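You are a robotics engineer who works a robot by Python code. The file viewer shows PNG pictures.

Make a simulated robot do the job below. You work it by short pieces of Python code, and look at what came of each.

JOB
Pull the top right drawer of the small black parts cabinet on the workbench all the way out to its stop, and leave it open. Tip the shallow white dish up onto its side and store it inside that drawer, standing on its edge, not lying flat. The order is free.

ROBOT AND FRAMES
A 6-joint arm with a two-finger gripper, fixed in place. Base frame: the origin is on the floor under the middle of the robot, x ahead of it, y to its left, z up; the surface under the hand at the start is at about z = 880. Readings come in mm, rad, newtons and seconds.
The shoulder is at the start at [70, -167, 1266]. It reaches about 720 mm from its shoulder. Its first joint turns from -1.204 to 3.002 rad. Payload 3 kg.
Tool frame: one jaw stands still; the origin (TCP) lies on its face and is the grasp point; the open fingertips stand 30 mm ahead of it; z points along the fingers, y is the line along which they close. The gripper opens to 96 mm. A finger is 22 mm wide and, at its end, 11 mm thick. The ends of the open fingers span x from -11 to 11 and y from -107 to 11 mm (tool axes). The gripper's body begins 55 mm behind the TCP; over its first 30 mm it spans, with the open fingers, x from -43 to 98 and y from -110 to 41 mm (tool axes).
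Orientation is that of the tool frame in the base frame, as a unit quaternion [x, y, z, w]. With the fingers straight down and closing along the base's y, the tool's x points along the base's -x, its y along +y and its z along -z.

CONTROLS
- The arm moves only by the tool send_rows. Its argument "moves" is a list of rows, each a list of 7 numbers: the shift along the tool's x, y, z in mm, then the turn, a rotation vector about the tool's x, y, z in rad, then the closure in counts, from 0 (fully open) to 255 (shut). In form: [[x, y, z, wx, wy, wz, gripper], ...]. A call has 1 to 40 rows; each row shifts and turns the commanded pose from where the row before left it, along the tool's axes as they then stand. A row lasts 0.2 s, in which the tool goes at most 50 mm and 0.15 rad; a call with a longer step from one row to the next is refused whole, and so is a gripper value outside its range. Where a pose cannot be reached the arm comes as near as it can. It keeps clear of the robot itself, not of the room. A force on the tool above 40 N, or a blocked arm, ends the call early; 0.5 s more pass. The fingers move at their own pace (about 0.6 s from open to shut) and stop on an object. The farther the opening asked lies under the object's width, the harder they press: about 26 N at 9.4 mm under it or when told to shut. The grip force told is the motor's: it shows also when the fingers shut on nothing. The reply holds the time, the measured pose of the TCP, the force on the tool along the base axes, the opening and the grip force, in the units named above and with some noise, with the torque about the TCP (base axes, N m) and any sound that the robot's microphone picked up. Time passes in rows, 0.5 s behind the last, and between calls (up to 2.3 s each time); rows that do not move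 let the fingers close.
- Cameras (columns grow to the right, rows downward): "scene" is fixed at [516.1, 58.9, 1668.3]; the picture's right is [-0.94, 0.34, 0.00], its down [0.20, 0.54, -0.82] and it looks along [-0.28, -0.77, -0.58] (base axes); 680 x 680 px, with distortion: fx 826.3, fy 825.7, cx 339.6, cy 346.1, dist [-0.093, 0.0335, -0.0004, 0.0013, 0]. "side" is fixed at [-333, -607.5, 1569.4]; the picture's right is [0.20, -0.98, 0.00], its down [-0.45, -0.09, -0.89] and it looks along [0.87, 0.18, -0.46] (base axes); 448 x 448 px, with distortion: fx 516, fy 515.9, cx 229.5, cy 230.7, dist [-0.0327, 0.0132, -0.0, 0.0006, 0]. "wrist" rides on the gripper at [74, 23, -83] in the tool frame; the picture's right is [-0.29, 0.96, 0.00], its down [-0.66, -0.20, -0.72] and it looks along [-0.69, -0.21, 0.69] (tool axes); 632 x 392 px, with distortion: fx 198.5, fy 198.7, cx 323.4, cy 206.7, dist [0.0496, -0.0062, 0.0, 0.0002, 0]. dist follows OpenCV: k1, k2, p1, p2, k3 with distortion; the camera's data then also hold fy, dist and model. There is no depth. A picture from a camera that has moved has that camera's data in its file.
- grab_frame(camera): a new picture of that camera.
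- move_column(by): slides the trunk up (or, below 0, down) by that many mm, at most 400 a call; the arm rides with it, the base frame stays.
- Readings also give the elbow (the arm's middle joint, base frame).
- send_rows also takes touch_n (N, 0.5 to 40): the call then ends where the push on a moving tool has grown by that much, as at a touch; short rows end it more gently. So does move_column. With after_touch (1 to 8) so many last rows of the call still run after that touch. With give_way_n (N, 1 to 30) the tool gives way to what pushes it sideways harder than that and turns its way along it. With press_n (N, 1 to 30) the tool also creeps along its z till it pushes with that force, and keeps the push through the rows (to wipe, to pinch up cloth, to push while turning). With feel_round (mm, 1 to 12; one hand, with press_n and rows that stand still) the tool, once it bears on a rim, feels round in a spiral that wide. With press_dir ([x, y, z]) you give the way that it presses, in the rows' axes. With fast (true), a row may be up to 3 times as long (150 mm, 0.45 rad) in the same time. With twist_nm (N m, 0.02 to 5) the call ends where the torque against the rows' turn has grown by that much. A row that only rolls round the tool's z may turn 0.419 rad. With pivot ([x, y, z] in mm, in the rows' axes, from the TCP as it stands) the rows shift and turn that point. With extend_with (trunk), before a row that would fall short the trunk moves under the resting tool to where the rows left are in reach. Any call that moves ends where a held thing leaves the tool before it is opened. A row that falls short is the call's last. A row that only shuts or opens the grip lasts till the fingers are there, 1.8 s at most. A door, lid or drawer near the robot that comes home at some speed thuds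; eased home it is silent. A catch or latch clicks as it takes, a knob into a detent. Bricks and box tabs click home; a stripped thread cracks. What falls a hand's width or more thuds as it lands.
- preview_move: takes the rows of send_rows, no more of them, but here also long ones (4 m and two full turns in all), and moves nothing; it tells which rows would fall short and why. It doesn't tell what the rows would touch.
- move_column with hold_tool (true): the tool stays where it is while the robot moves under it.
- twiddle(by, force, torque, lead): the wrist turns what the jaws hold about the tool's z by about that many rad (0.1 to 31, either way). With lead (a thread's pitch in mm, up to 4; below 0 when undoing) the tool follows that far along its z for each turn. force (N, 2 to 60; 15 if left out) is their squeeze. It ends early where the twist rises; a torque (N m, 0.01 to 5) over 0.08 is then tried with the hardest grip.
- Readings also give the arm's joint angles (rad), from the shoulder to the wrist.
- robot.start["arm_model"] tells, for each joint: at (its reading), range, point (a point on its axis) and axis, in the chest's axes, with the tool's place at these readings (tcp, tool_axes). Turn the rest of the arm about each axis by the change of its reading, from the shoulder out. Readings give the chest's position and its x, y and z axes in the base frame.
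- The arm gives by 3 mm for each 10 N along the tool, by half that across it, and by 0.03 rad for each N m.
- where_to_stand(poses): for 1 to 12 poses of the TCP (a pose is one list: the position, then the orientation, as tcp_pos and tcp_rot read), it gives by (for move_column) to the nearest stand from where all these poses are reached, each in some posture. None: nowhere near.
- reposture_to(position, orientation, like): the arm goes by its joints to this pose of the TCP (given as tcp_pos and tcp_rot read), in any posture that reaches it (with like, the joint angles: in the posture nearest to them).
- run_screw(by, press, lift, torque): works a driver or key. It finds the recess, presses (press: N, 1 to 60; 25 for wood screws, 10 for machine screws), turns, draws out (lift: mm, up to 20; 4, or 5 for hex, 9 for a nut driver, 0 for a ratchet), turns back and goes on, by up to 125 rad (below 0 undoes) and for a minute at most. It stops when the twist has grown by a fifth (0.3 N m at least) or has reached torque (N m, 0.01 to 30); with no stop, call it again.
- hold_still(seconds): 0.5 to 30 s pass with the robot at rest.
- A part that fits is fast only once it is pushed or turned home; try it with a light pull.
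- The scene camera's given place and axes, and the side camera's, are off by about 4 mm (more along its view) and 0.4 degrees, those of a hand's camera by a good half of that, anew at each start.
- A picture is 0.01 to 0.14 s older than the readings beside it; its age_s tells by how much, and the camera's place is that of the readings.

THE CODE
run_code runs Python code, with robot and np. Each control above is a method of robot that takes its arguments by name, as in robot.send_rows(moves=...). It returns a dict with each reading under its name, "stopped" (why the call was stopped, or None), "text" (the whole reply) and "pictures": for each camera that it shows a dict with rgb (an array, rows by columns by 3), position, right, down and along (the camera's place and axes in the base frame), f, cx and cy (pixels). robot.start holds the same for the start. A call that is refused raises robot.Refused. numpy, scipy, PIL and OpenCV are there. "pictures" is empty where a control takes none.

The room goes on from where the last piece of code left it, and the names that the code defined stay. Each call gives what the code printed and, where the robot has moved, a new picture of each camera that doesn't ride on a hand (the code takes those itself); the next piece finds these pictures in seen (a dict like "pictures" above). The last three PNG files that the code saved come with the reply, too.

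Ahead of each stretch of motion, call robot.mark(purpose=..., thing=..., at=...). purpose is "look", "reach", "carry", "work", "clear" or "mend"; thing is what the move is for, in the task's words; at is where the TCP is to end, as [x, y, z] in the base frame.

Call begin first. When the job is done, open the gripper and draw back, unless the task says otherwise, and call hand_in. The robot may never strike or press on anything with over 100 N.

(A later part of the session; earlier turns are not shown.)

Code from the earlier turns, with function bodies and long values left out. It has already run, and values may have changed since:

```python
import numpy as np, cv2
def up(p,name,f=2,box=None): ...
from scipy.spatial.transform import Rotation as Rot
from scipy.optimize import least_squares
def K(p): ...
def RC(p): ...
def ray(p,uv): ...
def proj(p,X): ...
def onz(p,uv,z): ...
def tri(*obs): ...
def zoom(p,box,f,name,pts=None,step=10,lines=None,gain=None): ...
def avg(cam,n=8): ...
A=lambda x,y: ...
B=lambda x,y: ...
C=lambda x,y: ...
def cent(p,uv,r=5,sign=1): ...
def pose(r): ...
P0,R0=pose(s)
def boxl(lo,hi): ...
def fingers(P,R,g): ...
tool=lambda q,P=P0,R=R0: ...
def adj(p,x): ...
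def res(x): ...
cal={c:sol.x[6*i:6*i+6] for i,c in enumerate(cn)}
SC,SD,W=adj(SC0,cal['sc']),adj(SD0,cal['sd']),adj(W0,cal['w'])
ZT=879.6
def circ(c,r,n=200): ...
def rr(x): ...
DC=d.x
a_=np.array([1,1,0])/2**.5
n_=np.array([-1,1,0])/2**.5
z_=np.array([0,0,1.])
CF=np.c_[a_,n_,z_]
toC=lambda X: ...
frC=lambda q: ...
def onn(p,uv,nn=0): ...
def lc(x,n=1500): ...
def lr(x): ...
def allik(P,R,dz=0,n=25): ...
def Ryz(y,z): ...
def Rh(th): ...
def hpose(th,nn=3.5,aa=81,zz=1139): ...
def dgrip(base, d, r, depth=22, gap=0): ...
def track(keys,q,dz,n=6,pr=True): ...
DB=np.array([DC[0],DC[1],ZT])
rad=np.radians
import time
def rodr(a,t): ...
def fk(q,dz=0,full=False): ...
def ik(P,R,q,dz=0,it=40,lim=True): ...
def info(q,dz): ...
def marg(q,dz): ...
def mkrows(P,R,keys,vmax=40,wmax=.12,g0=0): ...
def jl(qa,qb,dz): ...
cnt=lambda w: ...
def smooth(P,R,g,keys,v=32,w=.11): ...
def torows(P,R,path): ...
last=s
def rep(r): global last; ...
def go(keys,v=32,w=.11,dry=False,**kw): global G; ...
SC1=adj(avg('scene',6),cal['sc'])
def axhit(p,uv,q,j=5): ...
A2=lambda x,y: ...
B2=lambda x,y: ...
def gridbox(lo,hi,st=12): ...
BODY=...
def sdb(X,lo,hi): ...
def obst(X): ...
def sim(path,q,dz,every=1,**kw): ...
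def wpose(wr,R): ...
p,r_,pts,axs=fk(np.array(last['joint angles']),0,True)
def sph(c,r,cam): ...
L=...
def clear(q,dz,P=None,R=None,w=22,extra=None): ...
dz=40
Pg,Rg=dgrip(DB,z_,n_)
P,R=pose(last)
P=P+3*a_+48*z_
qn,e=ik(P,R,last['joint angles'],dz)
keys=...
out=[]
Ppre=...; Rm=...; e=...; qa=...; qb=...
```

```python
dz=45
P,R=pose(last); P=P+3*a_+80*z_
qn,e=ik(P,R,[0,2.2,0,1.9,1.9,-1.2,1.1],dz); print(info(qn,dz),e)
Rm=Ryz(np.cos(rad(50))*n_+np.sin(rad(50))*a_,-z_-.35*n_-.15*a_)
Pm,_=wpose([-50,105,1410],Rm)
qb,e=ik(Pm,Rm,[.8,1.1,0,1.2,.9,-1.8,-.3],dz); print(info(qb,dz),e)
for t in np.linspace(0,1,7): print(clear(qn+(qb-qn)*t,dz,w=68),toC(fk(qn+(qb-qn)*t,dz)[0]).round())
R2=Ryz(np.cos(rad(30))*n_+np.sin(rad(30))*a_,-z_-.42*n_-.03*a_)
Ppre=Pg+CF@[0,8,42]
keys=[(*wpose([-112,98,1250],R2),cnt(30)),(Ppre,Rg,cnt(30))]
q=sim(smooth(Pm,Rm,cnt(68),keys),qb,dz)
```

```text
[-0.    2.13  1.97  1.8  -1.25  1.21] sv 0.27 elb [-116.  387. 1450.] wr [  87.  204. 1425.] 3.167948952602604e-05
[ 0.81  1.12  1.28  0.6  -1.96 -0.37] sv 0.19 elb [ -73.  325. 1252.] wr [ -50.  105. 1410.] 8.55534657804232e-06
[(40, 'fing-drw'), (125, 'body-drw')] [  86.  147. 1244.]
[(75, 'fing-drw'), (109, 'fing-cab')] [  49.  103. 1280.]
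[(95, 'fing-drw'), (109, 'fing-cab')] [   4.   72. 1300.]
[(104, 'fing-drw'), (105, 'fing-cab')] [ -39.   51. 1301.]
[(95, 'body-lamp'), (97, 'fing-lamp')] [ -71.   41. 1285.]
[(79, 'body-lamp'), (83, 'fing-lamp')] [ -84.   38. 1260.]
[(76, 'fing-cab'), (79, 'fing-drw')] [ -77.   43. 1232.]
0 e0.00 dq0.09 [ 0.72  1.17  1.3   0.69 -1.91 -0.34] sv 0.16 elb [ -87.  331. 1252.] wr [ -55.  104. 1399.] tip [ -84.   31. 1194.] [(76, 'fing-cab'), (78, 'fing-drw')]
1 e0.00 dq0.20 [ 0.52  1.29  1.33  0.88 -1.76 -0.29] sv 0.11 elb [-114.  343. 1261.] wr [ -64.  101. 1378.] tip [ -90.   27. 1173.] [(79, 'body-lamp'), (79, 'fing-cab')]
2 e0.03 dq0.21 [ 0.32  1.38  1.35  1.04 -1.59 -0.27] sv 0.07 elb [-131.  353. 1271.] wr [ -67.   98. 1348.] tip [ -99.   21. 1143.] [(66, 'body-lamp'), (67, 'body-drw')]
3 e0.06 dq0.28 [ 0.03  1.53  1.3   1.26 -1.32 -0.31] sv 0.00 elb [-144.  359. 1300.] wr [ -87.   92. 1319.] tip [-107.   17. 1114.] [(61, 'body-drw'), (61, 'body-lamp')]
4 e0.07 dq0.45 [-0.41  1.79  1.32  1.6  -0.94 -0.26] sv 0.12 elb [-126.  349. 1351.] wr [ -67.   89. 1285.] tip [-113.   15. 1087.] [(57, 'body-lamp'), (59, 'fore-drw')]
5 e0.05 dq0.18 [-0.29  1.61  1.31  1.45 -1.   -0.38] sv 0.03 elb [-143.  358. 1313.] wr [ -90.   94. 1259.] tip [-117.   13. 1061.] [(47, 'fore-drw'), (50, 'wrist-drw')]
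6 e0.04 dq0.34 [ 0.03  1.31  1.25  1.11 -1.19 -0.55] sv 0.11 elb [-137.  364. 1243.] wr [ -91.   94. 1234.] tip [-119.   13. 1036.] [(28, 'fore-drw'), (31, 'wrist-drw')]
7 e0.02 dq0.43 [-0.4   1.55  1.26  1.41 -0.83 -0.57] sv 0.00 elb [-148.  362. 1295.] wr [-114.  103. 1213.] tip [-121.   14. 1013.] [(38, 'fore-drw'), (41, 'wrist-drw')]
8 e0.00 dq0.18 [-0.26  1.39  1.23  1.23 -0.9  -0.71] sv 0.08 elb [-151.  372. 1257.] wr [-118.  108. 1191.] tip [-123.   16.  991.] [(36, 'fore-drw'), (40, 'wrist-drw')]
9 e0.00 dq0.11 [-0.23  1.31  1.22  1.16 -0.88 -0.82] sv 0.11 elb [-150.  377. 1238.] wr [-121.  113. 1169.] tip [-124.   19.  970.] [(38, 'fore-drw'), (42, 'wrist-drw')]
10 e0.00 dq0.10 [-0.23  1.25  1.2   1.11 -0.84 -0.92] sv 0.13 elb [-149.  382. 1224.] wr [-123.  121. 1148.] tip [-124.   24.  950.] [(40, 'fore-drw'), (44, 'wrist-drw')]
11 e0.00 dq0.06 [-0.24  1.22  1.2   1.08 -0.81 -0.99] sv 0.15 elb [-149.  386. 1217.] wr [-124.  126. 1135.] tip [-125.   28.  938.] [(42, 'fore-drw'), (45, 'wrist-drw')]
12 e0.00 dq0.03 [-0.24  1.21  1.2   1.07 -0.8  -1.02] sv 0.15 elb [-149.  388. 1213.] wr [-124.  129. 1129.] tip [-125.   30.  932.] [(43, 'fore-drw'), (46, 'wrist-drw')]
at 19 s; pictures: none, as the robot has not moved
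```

```python
from scipy.optimize import minimize
def score(path,q,dz,**kw):
    sv=[];cl=[];lm=[];er=0
    for P,R,g in path:
        q,e=ik(P,R,q,dz,15); a,b=marg(q,dz); sv.append(a);lm.append(b);er=max(er,e); cl.append(clear(q,dz,P,R,96-g/255*96,**kw)[0][0])
    return min(sv),min(lm),min(cl),er
def Ryaw(yaw,pn,pa): return Ryz(np.cos(rad(yaw))*n_+np.sin(rad(yaw))*a_,-z_-pn*n_-pa*a_)
def desc(x):
    Rm=Ryaw(x[6],.35,.15); Pm,_=wpose([x[0],x[1],1405],Rm)
    return Pm,Rm,[(*wpose([x[2],x[3],1305],Ryaw(x[7],.35,.1)),cnt(50)),(*wpose([x[4],x[5],1215],Ryaw(x[8],.4,.03)),cnt(30)),(Ppre,Rg,cnt(30))]
def f(x):
    Pm,Rm,k=desc(x); sv,lm,cl,er=score([(Pm,Rm,cnt(68))]+smooth(Pm,Rm,cnt(68),k),[.8,1.1,0,1.2,.9,-1.8,-.3],dz)
    return min(sv/.14,lm/.15,cl/38)-10*er+.1*(sv/.14+cl/38),(sv,lm,cl,er)
rs=np.random.RandomState(1); xb=np.array([-55,90,-85,70,-112,78,50,40,25.]); fb=f(xb); t0=time.time()
while time.time()-t0<25:
    x=xb+rs.randn(9)*4*(rs.rand(9)<.5); fx=f(x)
    if fx[0]>fb[0]: xb,fb=x,fx
print(xb,fb)
Pm,Rm,kd=desc(xb); qm,e=ik(Pm,Rm,[.8,1.1,0,1.2,.9,-1.8,-.3],dz); print(info(qm,dz))
for t in np.linspace(0,1,9): print(clear(qn+(qm-qn)*t,dz,w=68),toC(fk(qn+(qm-qn)*t,dz)[0]).round())
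q=sim(smooth(Pm,Rm,cnt(68),kd),qm,dz)
```

```text
[ -68.13   67.15  -69.54   65.22 -123.36   82.04   33.94   28.48   36.54] (np.float64(1.168149873451601), (np.float64(0.13664943479373493), np.float64(0.23903112103127744), 37, np.float64(5.094972657284911e-05)))
[ 1.26  0.92  0.74  0.13 -1.77 -0.98] sv 0.15 elb [ -13.  304. 1288.] wr [ -68.   67. 1405.]
[(40, 'fing-drw'), (125, 'body-drw')] [  86.  147. 1244.]
[(97, 'fing-drw'), (117, 'fing-cab')] [  48.   90. 1301.]
[(135, 'fing-cab'), (137, 'fing-drw')] [  -8.   49. 1340.]
[(114, 'fing-lamp'), (115, 'body-lamp')] [ -69.   24. 1354.]
[(70, 'fing-lamp'), (81, 'body-lamp')] [-119.    9. 1342.]
[(43, 'fing-lamp'), (52, 'body-lamp')] [-149.    1. 1313.]
[(35, 'body-lamp'), (41, 'fing-lamp')] [-154.   -2. 1276.]
[(52, 'body-lamp'), (68, 'fing-lamp')] [-133.   -1. 1244.]
[(79, 'body-lamp'), (85, 'fing-cab')] [ -95.    5. 1227.]
0 e0.00 dq0.06 [ 1.19  0.93  0.78  0.19 -1.76 -0.96] sv 0.16 elb [ -18.  305. 1279.] wr [ -67.   67. 1395.] tip [ -97.   -5. 1189.] [(75, 'body-lamp'), (82, 'fing-cab')]
1 e0.00 dq0.12 [ 1.07  0.96  0.85  0.29 -1.74 -0.93] sv 0.17 elb [ -27.  309. 1263.] wr [ -66.   66. 1374.] tip [ -94.   -6. 1168.] [(70, 'body-lamp'), (73, 'body-cab')]
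2 e0.00 dq0.16 [ 0.91  0.99  0.91  0.42 -1.69 -0.88] sv 0.17 elb [ -41.  317. 1245.] wr [ -66.   65. 1344.] tip [ -91.   -7. 1138.] [(49, 'body-cab'), (56, 'body-drw')]
3 e0.00 dq0.13 [ 0.78  1.01  0.95  0.53 -1.63 -0.86] sv 0.17 elb [ -53.  324. 1232.] wr [ -69.   65. 1315.] tip [ -90.   -7. 1108.] [(38, 'body-cab'), (41, 'body-drw')]
4 e0.00 dq0.14 [ 0.65  1.05  0.98  0.64 -1.54 -0.79] sv 0.17 elb [ -68.  332. 1223.] wr [ -77.   67. 1285.] tip [ -94.   -7. 1079.] [(41, 'body-drw'), (43, 'body-cab')]
5 e0.00 dq0.17 [ 0.48  1.11  0.99  0.79 -1.41 -0.72] sv 0.15 elb [ -89.  343. 1219.] wr [ -98.   72. 1254.] tip [-111.   -5. 1049.] [(47, 'fore-drw'), (50, 'wrist-drw')]
6 e0.00 dq0.14 [ 0.34  1.15  0.98  0.91 -1.28 -0.66] sv 0.14 elb [-104.  352. 1218.] wr [-118.   79. 1227.] tip [-127.   -1. 1022.] [(44, 'fore-drw'), (48, 'wrist-drw')]
7 e0.00 dq0.10 [ 0.23  1.16  0.99  0.97 -1.19 -0.66] sv 0.14 elb [-113.  358. 1216.] wr [-123.   85. 1207.] tip [-129.    2. 1003.] [(40, 'fore-drw'), (44, 'wrist-drw')]
8 e0.00 dq0.08 [ 0.15  1.16  1.02  0.99 -1.12 -0.72] sv 0.14 elb [-118.  364. 1212.] wr [-123.   91. 1188.] tip [-129.    5.  986.] [(37, 'fore-drw'), (41, 'wrist-drw')]
9 e0.00 dq0.07 [ 0.08  1.16  1.04  1.01 -1.05 -0.8 ] sv 0.15 elb [-123.  369. 1208.] wr [-124.   98. 1171.] tip [-129.    9.  970.] [(37, 'fore-drw'), (41, 'wrist-drw')]
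10 e0.00 dq0.07 [ 0.01  1.15  1.07  1.01 -0.99 -0.87] sv 0.15 elb [-128.  374. 1205.] wr [-124.  105. 1156.] tip [-129.   14.  956.] [(38, 'fore-drw'), (42, 'wrist-drw')]
11 e0.00 dq0.07 [-0.06  1.16  1.1   1.03 -0.93 -0.93] sv 0.16 elb [-133.  380. 1204.] wr [-124.  113. 1144.] tip [-128.   19.  945.] [(39, 'fore-drw'), (43, 'wrist-drw')]
12 e0.00 dq0.08 [-0.14  1.17  1.14  1.04 -0.87 -0.98] sv 0.16 elb [-140.  384. 1206.] wr [-125.  120. 1134.] tip [-126.   24.  936.] [(40, 'fore-drw'), (44, 'wrist-drw')]
13 e0.00 dq0.06 [-0.21  1.19  1.18  1.06 -0.82 -1.01] sv 0.16 elb [-146.  387. 1210.] wr [-125.  126. 1130.] tip [-125.   28.  933.] [(42, 'fore-drw'), (45, 'wrist-drw')]
14 e0.00 dq0.04 [-0.24  1.21  1.2   1.07 -0.8  -1.02] sv 0.15 elb [-149.  388. 1213.] wr [-124.  129. 1129.] tip [-125.   30.  932.] [(43, 'fore-drw'), (46, 'wrist-drw')]
at 19 s; pictures: none, as the robot has not moved
```

```python
P,R=pose(last)
robot.mark(purpose='clear',thing='top right drawer handle',at=list(map(float,P+3*a_+80*z_)))
g=cnt(64)
path=[(P-1.0*n_,R,g),(P-1.0*n_,R,g),(P-1.0*n_+1*a_,R,g),(P+3.5*a_+1*z_,R,g),(P+3.5*a_+9*z_+1*n_,R,g),(P+3.5*a_+22*z_+1*n_,R,g),(P+3.5*a_+35*z_+n_,R,g)]
r=robot.send_rows(moves=torows(P,R,path)); G=g; rep(r)
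if not r['stopped'] and np.linalg.norm(r['wrist_force'])<3:
    r=robot.move_column(by=45); rep(r)
qn=np.array(last['joint angles'])
for wa,wn in ((-35,100),(-45,92),(-30,110)):
    Rm=Ryaw(45,.38,.15); Pm,_=wpose([wa,wn,1405],Rm)
    qm,e=ik(Pm,Rm,[.8,1.1,0,1.2,.9,-1.8,-.3],dz); print(info(qm,dz),e)
    print([clear(qn+(qm-qn)*t,dz,w=64)[0] for t in np.linspace(0,1,9)],score(smooth(Pm,Rm,g,kd),qm,dz))
SC1=adj(avg('scene',6),cal['sc']); SD1=adj(avg('side',6),cal['sd']);W1=adj(avg('wrist',6),cal['w'])
L=[frC(l) for l in boxl((9,-25,1109),(97,126,1168))]
zoom(SC1,(70,370,310,570),5,'b.png',lines=L); zoom(SD1,(195,185,325,300),8,'c.png',lines=L); zoom(W1,(190,60,420,280),5,'a.png',lines=L)
```

```text
t: 21.5
tcp_pos: [407.4, -410.5, 1197.6]
tcp_rot: [0.379, 0.913, -0.06, 0.14]
wrist_force: [-0.1, -1.3, -0.1]
torque: [0.01, -0.02, 0.01]
grip_width: 64.4
grip_force: 0.0
joint angles: [0.023, 2.117, 0.0, 2.011, 1.784, -1.264, 1.243]
elbow: [93.7, -389.0, 1401.1]
joints allow a turn about the tool's z of: [1.745, -4.189]
trunk travel left (down, up): [-843.0, 97.0]
chest position: [0.0, -3.0, 1265.3]
chest axes: [[1.0, 0.0, -0.0003], [0.0, 1.0, 0.0025], [0.0003, -0.0025, 1.0]]
cab tcp [  88.18  152.95 1197.6 ] tip [  88.06  143.92 1168.99] F [-0.99 -0.85 -0.1 ]
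t: 22.7
tcp_pos: [406.7, -412.3, 1241.8]
tcp_rot: [0.379, 0.913, -0.06, 0.14]
wrist_force: [-0.1, -0.1, -0.1]
torque: [0.05, 0.01, 0.03]
grip_width: 64.4
grip_force: 0.2
joint angles: [0.024, 2.112, 0.0, 2.011, 1.778, -1.267, 1.243]
elbow: [98.3, -392.3, 1446.9]
trunk travel left (down, up): [-888.0, 52.0]
chest position: [1.3, -4.6, 1312.5]
chest axes: [[1.0, 0.0, -0.0004], [0.0, 1.0, 0.0028], [0.0004, -0.0028, 1.0]]
cab tcp [  86.41  152.17 1241.8 ] tip [  86.29  143.14 1213.19] F [-0.14  0.   -0.1 ]
[ 0.88  1.03  1.24  0.48 -1.94 -0.49] sv 0.22 elb [ -52.  319. 1246.] wr [ -35.  100. 1405.] 3.720033644514638e-05
[(43, 'fing-drw'), (71, 'fing-drw'), (93, 'fing-drw'), (103, 'fing-drw'), (105, 'fing-cab'), (103, 'fing-cab'), (90, 'body-lamp'), (77, 'fing-cab'), (58, 'fing-cab')] (np.float64(0.13600465581269336), np.float64(0.09850405800233708), 35, np.float64(5.4553736752208216e-05))
[ 0.95  1.01  1.14  0.41 -1.91 -0.56] sv 0.21 elb [ -44.  316. 1252.] wr [ -45.   92. 1405.] 9.197273360835618e-09
[(43, 'fing-drw'), (76, 'fing-drw'), (101, 'fing-drw'), (114, 'fing-drw'), (115, 'fing-cab'), (91, 'body-lamp'), (76, 'body-lamp'), (78, 'body-lamp'), (65, 'fing-cab')] (np.float64(0.13628524954850815), np.float64(0.12853421682518795), 36, np.float64(9.090472103838354e-05))
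[ 0.78  1.09  1.35  0.6  -1.96 -0.39] sv 0.20 elb [ -70.  326. 1244.] wr [ -30.  110. 1405.] 2.932280159699473e-06
[(43, 'fing-drw'), (65, 'fing-drw'), (82, 'fing-drw'), (91, 'fing-drw'), (93, 'fing-drw'), (91, 'fing-cab'), (82, 'fing-cab'), (71, 'fing-cab'), (59, 'fing-cab')] (np.float64(0.13568850379617192), np.float64(0.08004302177775524), 35, np.float64(5.660582118394705e-05))
at 23 s; pictures: scene, side, b.png, c.png, a.png
```

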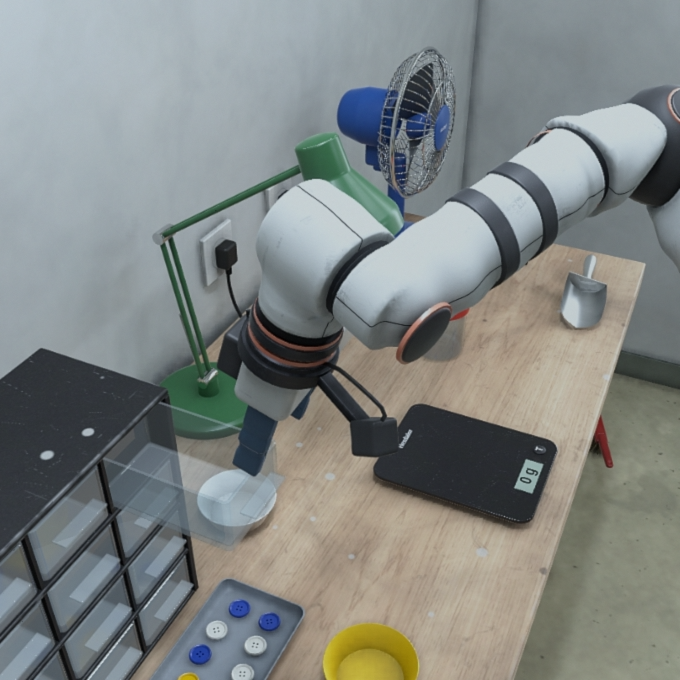

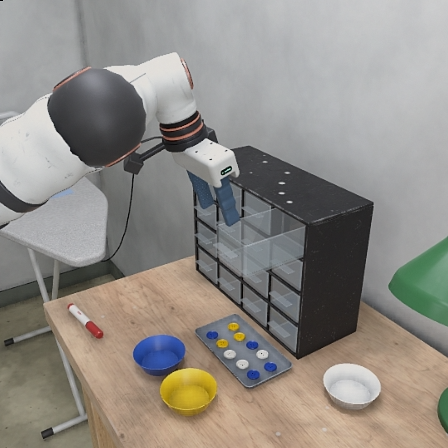

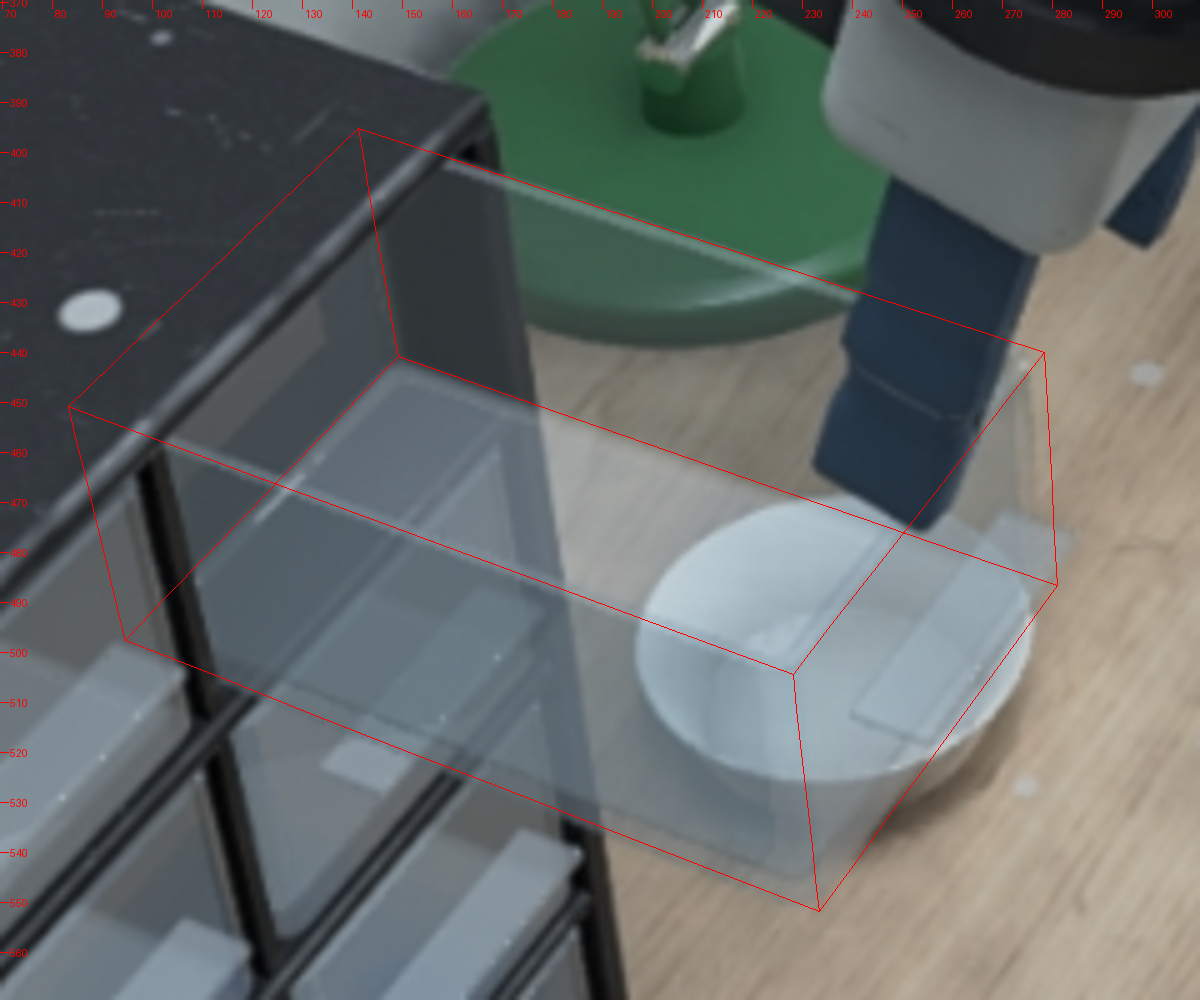

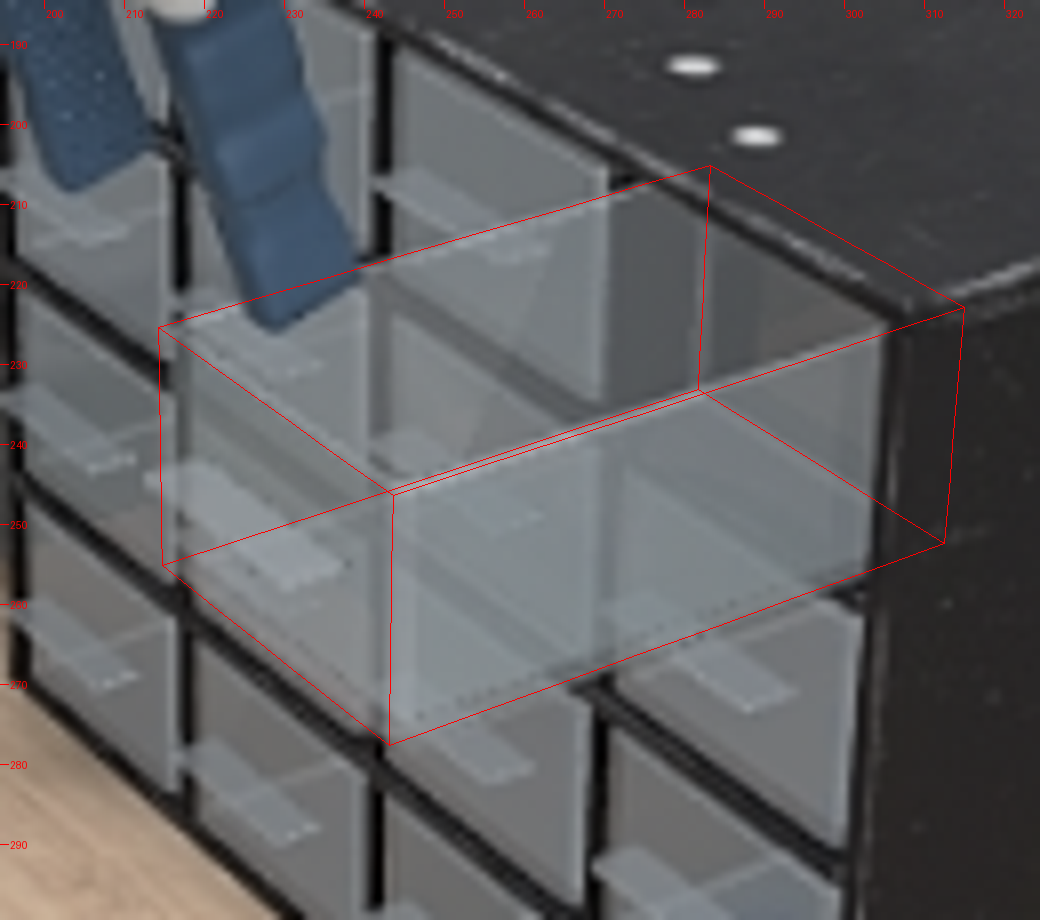

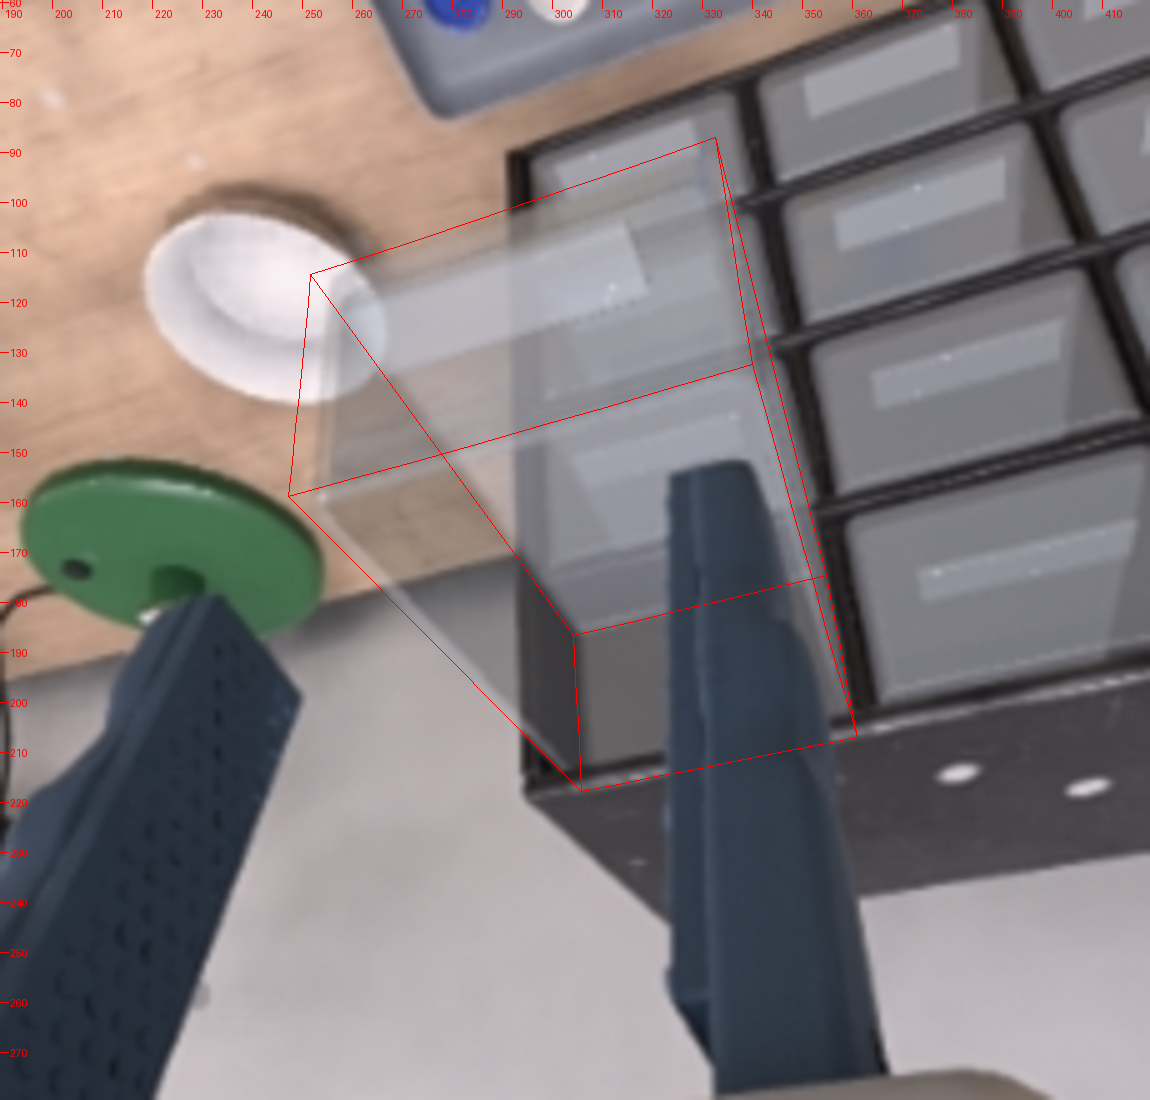

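```python
SCopen,SDopen,Wopen=SC1,SD1,W1
Rm=Ryaw(45,.38,.15); Pm,_=wpose([-45,92,1405],Rm)
qm,e=ik(Pm,Rm,[.8,1.1,0,1.2,.9,-1.8,-.3],dz)
robot.mark(purpose='reach',thing='shallow white dish',at=list(map(float,Ppre)))
r=robot.reposture_to(position=list(map(float,Pm)),orientation=list(map(float,Rot.from_matrix(Rm).as_quat())),like=list(map(float,qm))); rep(r)
print(qm)
P,R=pose(last); path=smooth(P,R,G,kd,26)
print(robot.preview_move(moves=torows(P,R,path))['text'])
print(score(path,np.array(last['joint angles']),dz))
```

```text
t: 25.1
tcp_pos: [384.9, -613.8, 1229.3]
tcp_rot: [0.013, 0.981, -0.175, 0.08]
wrist_force: [-0.2, -0.9, -0.5]
torque: [-0.03, 0.0, -0.01]
grip_width: 64.4
grip_force: 0.0
joint angles: [0.92, 1.023, 0.0, 1.18, 0.438, -1.925, -0.536]
elbow: [191.0, -391.5, 1249.2]
trunk travel left (down, up): [-888.0, 52.0]
chest position: [1.2, -5.0, 1312.2]
chest axes: [[1.0, 0.0001, -0.0003], [-0.0001, 1.0, 0.0032], [0.0003, -0.0032, 1.0]]
cab tcp [ -71.49   25.1  1229.3 ] tip [ -75.58   14.54 1201.52] F [-0.78 -0.49 -0.5 ]
[ 0.95  1.01  0.    1.14  0.41 -1.91 -0.56]
every row is in reach
(np.float64(0.1351578289114725), np.float64(0.12399693568524883), 37, np.float64(9.728144163420313e-05))
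at 25 s; pictures: scene, side
```

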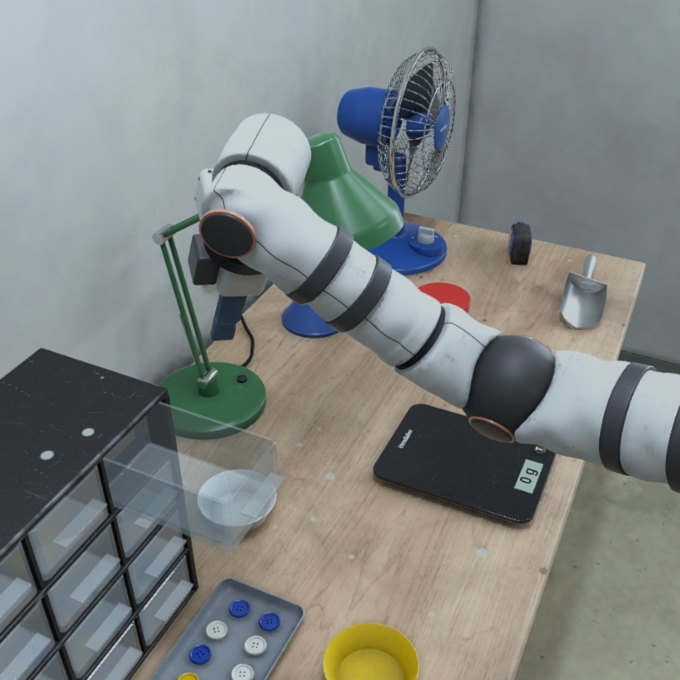

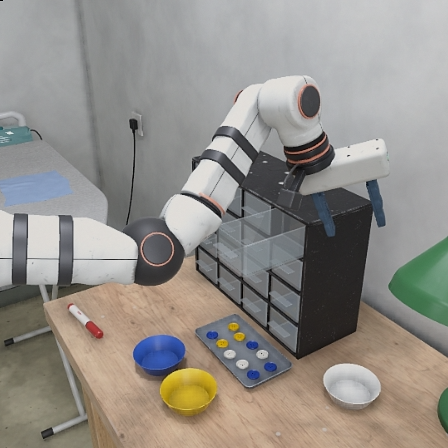

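```python
Ppre=Pg+CF@[0,15,35]
kd2=[kd[0],kd[1],(Ppre,Rg,cnt(18))]
P,R=pose(last); print(score(smooth(P,R,G,kd2,26),np.array(last['joint angles']),dz))
robot.mark(purpose='reach',thing='shallow white dish',at=list(map(float,Ppre)))
r=go(kd2,v=26)
def look(n=4):
    global W1,SC1,SD1
    W1=adj(avg('wrist',n),cal['w']); SC1=adj(avg('scene',n),cal['sc']); SD1=adj(avg('side',n),cal['sd'])
look()
L=[circ(DC[:3],50),circ([DC[0],DC[1],ZT],35)]+fingers(*pose(last),last['grip_width'])
zoom(W1,(190,80,400,280),5,'a.png',lines=L); zoom(SC1,(185,430,320,545),8,'b.png',lines=L); zoom(SD1,(290,330,395,420),10,'c.png',lines=L)
```

```text
(np.float64(0.13518896016919527), np.float64(0.12399693568524883), 37, np.float64(9.569502039995212e-05))
t: 29.5
tcp_pos: [328.2, -631.8, 951.2]
tcp_rot: [-0.371, 0.9, -0.21, 0.087]
wrist_force: [0.0, -0.9, -0.2]
torque: [0.0, -0.03, -0.01]
grip_width: 18.7
grip_force: 0.0
joint angles: [-0.396, 1.271, 0.0, 1.279, 1.084, -0.717, -0.897]
elbow: [66.4, -418.9, 1230.7]
joints allow a turn about the tool's z of: [3.84, -2.094]
trunk travel left (down, up): [-888.0, 52.0]
chest position: [-0.1, -4.5, 1310.5]
chest axes: [[1.0, 0.0, 0.0001], [0.0, 1.0, 0.0032], [-0.0001, -0.0032, 1.0]]
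cab tcp [-124.31   52.47  951.2 ] tip [-124.33   39.18  924.3 ] F [-0.64 -0.64 -0.2 ]
at 30 s; pictures: scene, side, a.png, b.png, c.png
```

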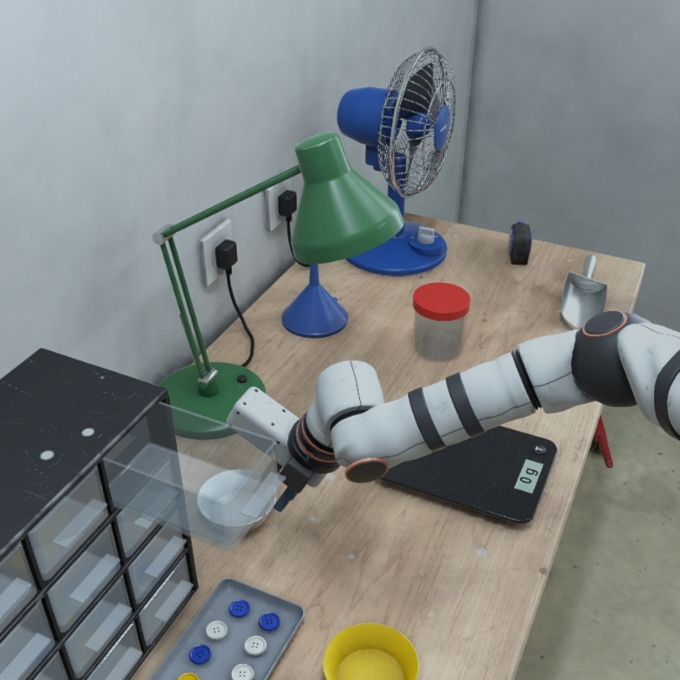

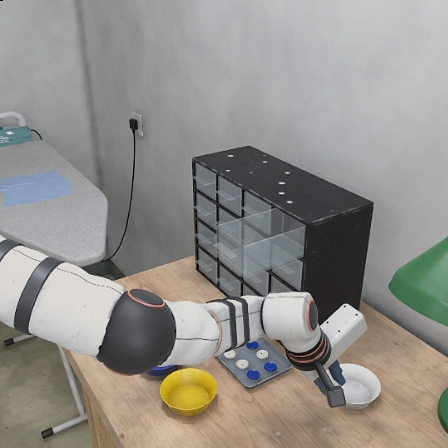

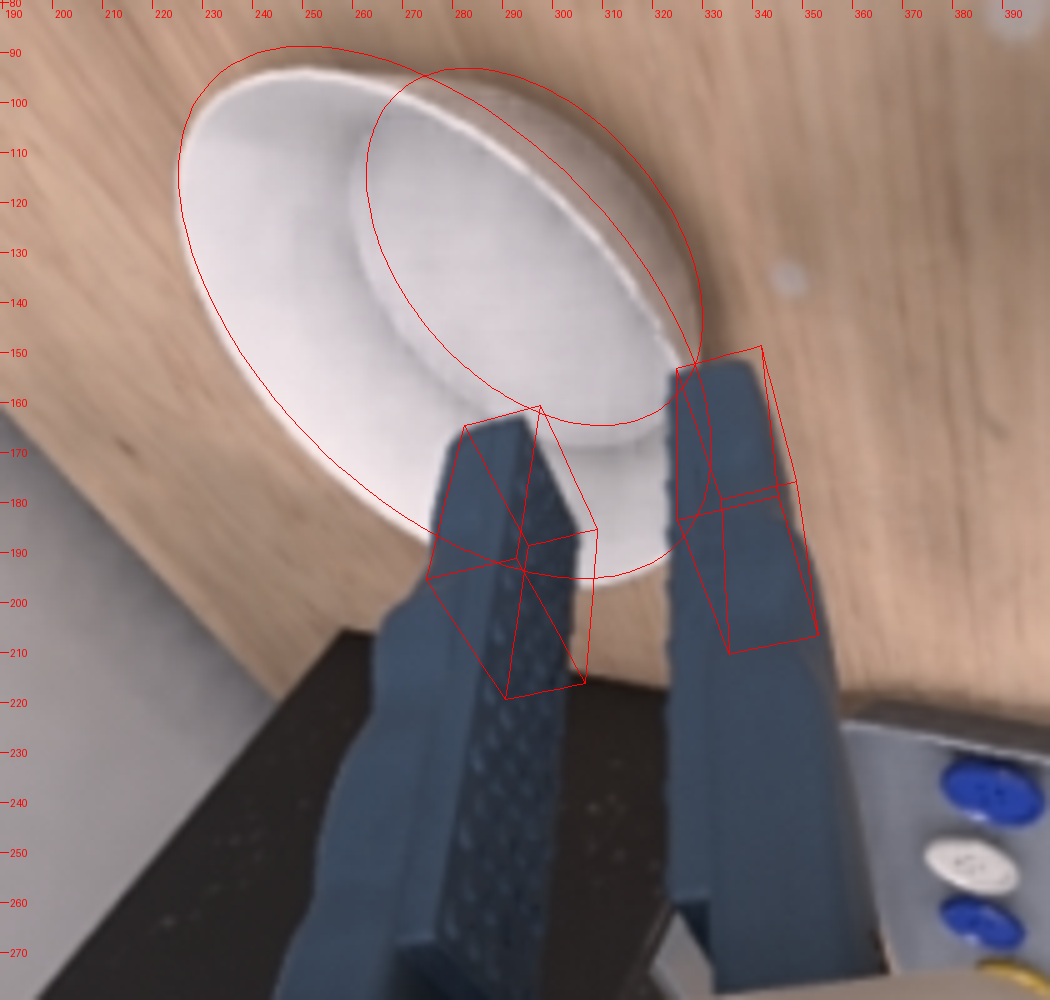

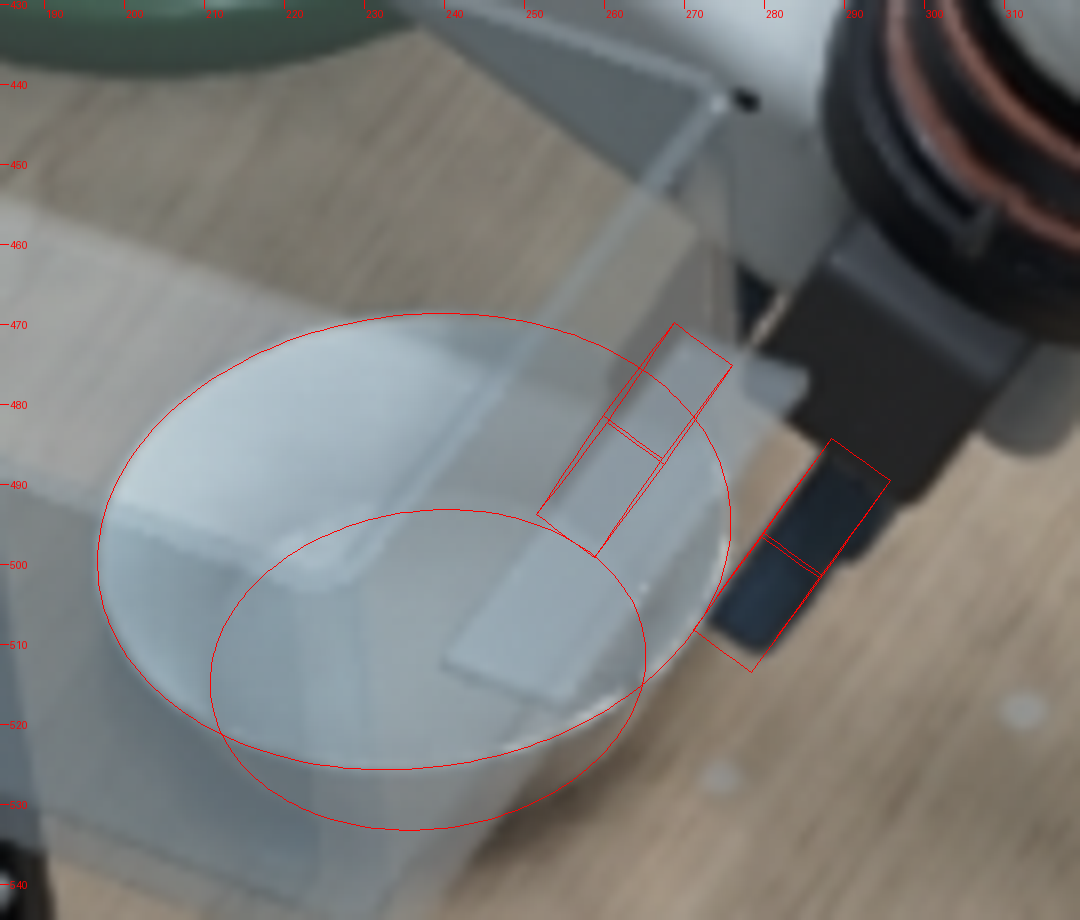

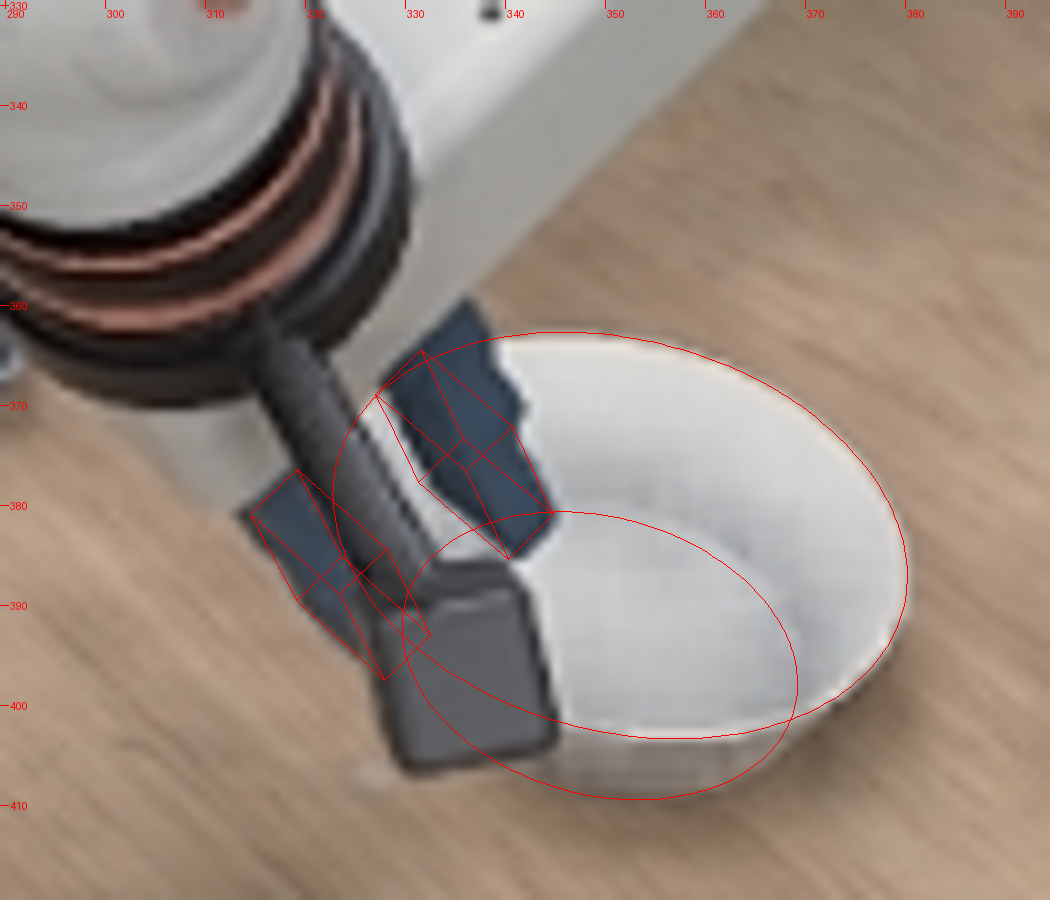

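```python
from scipy.ndimage import map_coordinates, gaussian_filter
WT=dict(W); WT['position']=R0.T@(W['position']-P0)
for k in ('right','down','along'): WT[k]=R0.T@W[k]
def tcp_from_cam(w):
    R=RC(w).T@RC(WT); u,_,vt=np.linalg.svd(R); R=u@vt; return w['position']-R@WT['position'],R
Pn,Rn=tcp_from_cam(W1); print(toC(Pn),toC(pose(last)[0]))
def edges(p,curve,rng=7,chan=lambda a:a[...,2],thr=6):
    uv=proj(p,curve); c=uv.mean(0); t=np.gradient(uv,axis=0); nrm=np.c_[t[:,1],-t[:,0]]; nrm/=np.linalg.norm(nrm,axis=1)[:,None]; nrm*=np.sign(((uv-c)*nrm).sum(1))[:,None]
    im=gaussian_filter(chan(p['rgb'].astype(float)),.6); ss=np.arange(-rng,rng,.2); o=[]
    for u,nv in zip(uv,nrm):
        pr=map_coordinates(im,(u+ss[:,None]*nv).T[::-1],order=3); g=-np.gradient(pr,ss); i=g.argmax()
        if g[i]>thr and 1<i<len(ss)-2: o.append(u+ss[i]*nv)
    return np.array(o)
E=edges(W1,circ(DC[:3]+1.5*a_-1.5*z_,50,90),5)
E=np.array([e for e in E if not (270<e[0]<309 and e[1]>158) and not (e[0]>319 and e[1]>148)])
for rad_ in (None,50):
    f_=least_squares(lambda x:[np.linalg.norm(onz(W1,e,x[2])[:2]-x[:2])-(rad_ or 49.5) for e in E],DC[:3],loss='soft_l1',f_scale=.3); print(toC(f_.x),np.std(f_.fun))
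print(toC(DC[:3]))
zoom(W1,(215,80,345,210),8,'a.png',pts=E,lines=[circ(f_.x,50),circ(f_.x-30*z_,35),circ(f_.x-27.5*z_,34.5)])
```

```text
[-125.53   50.9   952.23] [-124.31   52.47  951.2 ]
[-123.43  -17.87  912.38] 0.2623139407206809
[-122.65  -19.12  911.33] 0.2651750100303782
[-124.57  -17.92  909.87]
at 30 s; pictures: a.png
```

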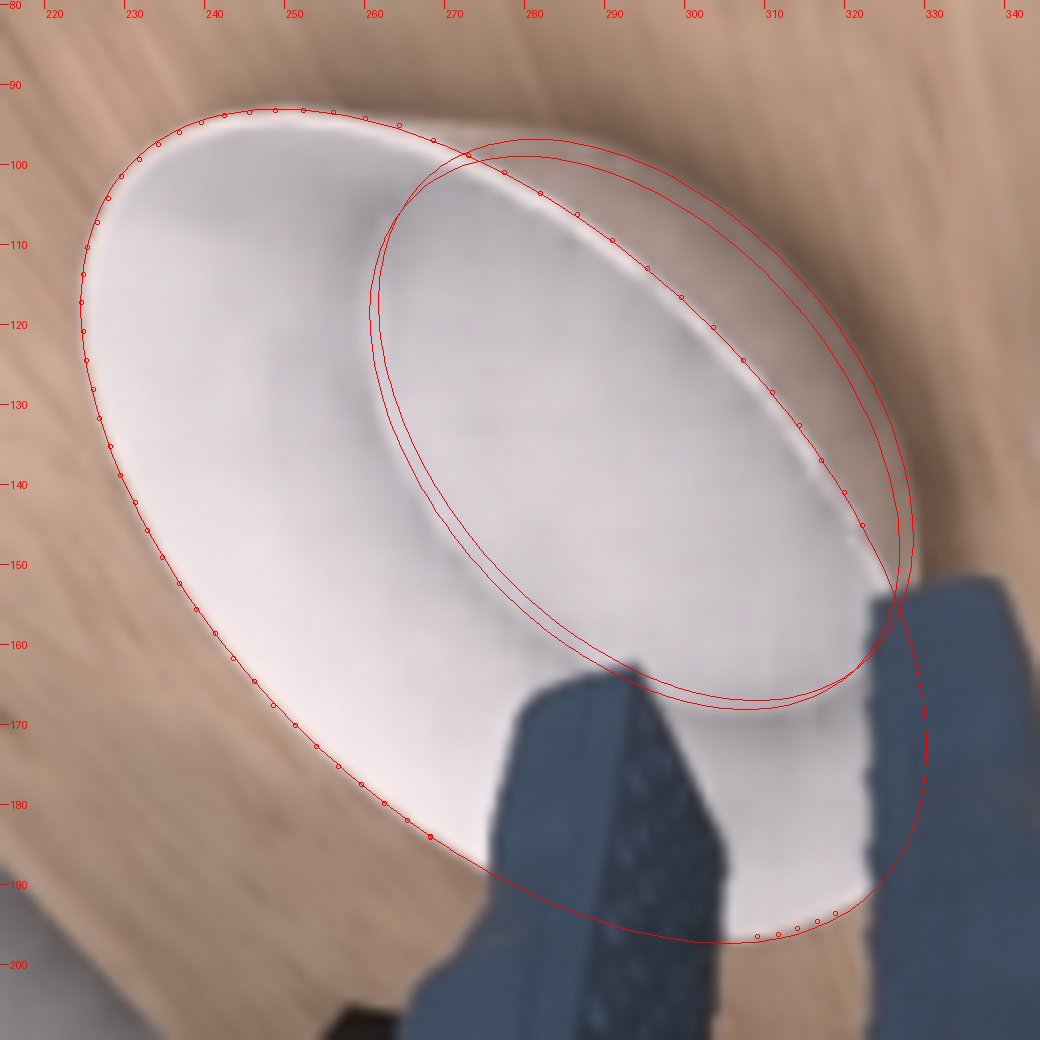

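```python
def cur():
    ps=[tcp_from_cam(adj(robot.grab_frame(camera='wrist')['pictures']['wrist'],cal['w'])) for i in range(3)]
    return np.mean([p[0] for p in ps],0),Rot.from_matrix([p[1] for p in ps]).mean().as_matrix()
def go(keys,v=32,w=.11,dry=False,tail=(),start=None,**kw):
    global G
    P,R=start or cur(); rows=torows(P,R,smooth(P,R,G,keys,v,w))+list(tail)
    pv=robot.preview_move(moves=rows)
    if dry or 'row ' in str(pv.get('would fall short','')): print(len(rows),'PREVIEW',pv['text']); return
    r=robot.send_rows(moves=rows,**kw); G=rows[-1][6]; rep(r); return r
print(toC(cur()[0]))
DBr=frC([-123.2,-18.4,881.2])
Pg,Rg=dgrip(DBr,z_,n_,22,0.7)
robot.mark(purpose='reach',thing='shallow white dish',at=list(map(float,Pg)))
r=go([(Pg-Rg[:,2]*12+Rg[:,1]*1.8,Rg,G),(Pg,Rg,cnt(14))],v=11)
print(toC(Pg))
if not r['stopped'] and np.linalg.norm(r['wrist_force'])<4:
    G=255; r=robot.send_rows(moves=[[0,0,0,0,0,0,G]]*3); rep(r)
look()
L=[circ(DBr+30*z_,50),circ(DBr,35)]
zoom(W1,(190,80,400,280),5,'a.png',lines=L)
```

```text
[-125.53   50.9   952.23]
t: 31.2
tcp_pos: [342.0, -643.9, 918.3]
tcp_rot: [-0.373, 0.9, -0.21, 0.087]
wrist_force: [0.4, 0.4, -0.6]
torque: [0.03, 0.0, 0.0]
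grip_width: 15.3
grip_force: 0.0
joint angles: [0.051, 0.983, 0.0, 0.958, 0.888, -0.848, -1.229]
elbow: [104.3, -386.9, 1168.2]
joints allow a turn about the tool's z of: [4.189, -1.745]
trunk travel left (down, up): [-888.0, 52.0]
chest position: [0.1, -4.4, 1310.5]
chest axes: [[1.0, 0.0, -0.0001], [0.0, 1.0, 0.0031], [0.0001, -0.0031, 1.0]]
cab tcp [-123.11   34.15  918.3 ] tip [-123.1    20.88  891.4 ] F [ 0.57 -0.   -0.6 ]
[-123.2    35.8   918.04]
t: 32.1
tcp_pos: [342.0, -644.3, 918.6]
tcp_rot: [-0.373, 0.899, -0.21, 0.088]
wrist_force: [0.3, 1.1, 1.7]
mean force: [0.2, 0.02, 0.74]
torque: [-0.04, 0.02, 0.0]
grip_width: 4.9
grip_force: 23.9
joint angles: [0.056, 0.981, 0.0, 0.953, 0.888, -0.848, -1.234]
elbow: [105.6, -386.1, 1166.4]
joints allow a turn about the tool's z of: [4.189, -1.745]
trunk travel left (down, up): [-888.0, 52.0]
chest position: [0.1, -4.1, 1310.5]
chest axes: [[1.0, 0.0, 0.0], [0.0, 1.0, 0.0029], [0.0, -0.0029, 1.0]]
cab tcp [-123.39   33.87  918.6 ] tip [-123.33   20.56  891.71] F [0.99 0.57 1.7 ]
at 32 s; pictures: scene, side, a.png
```

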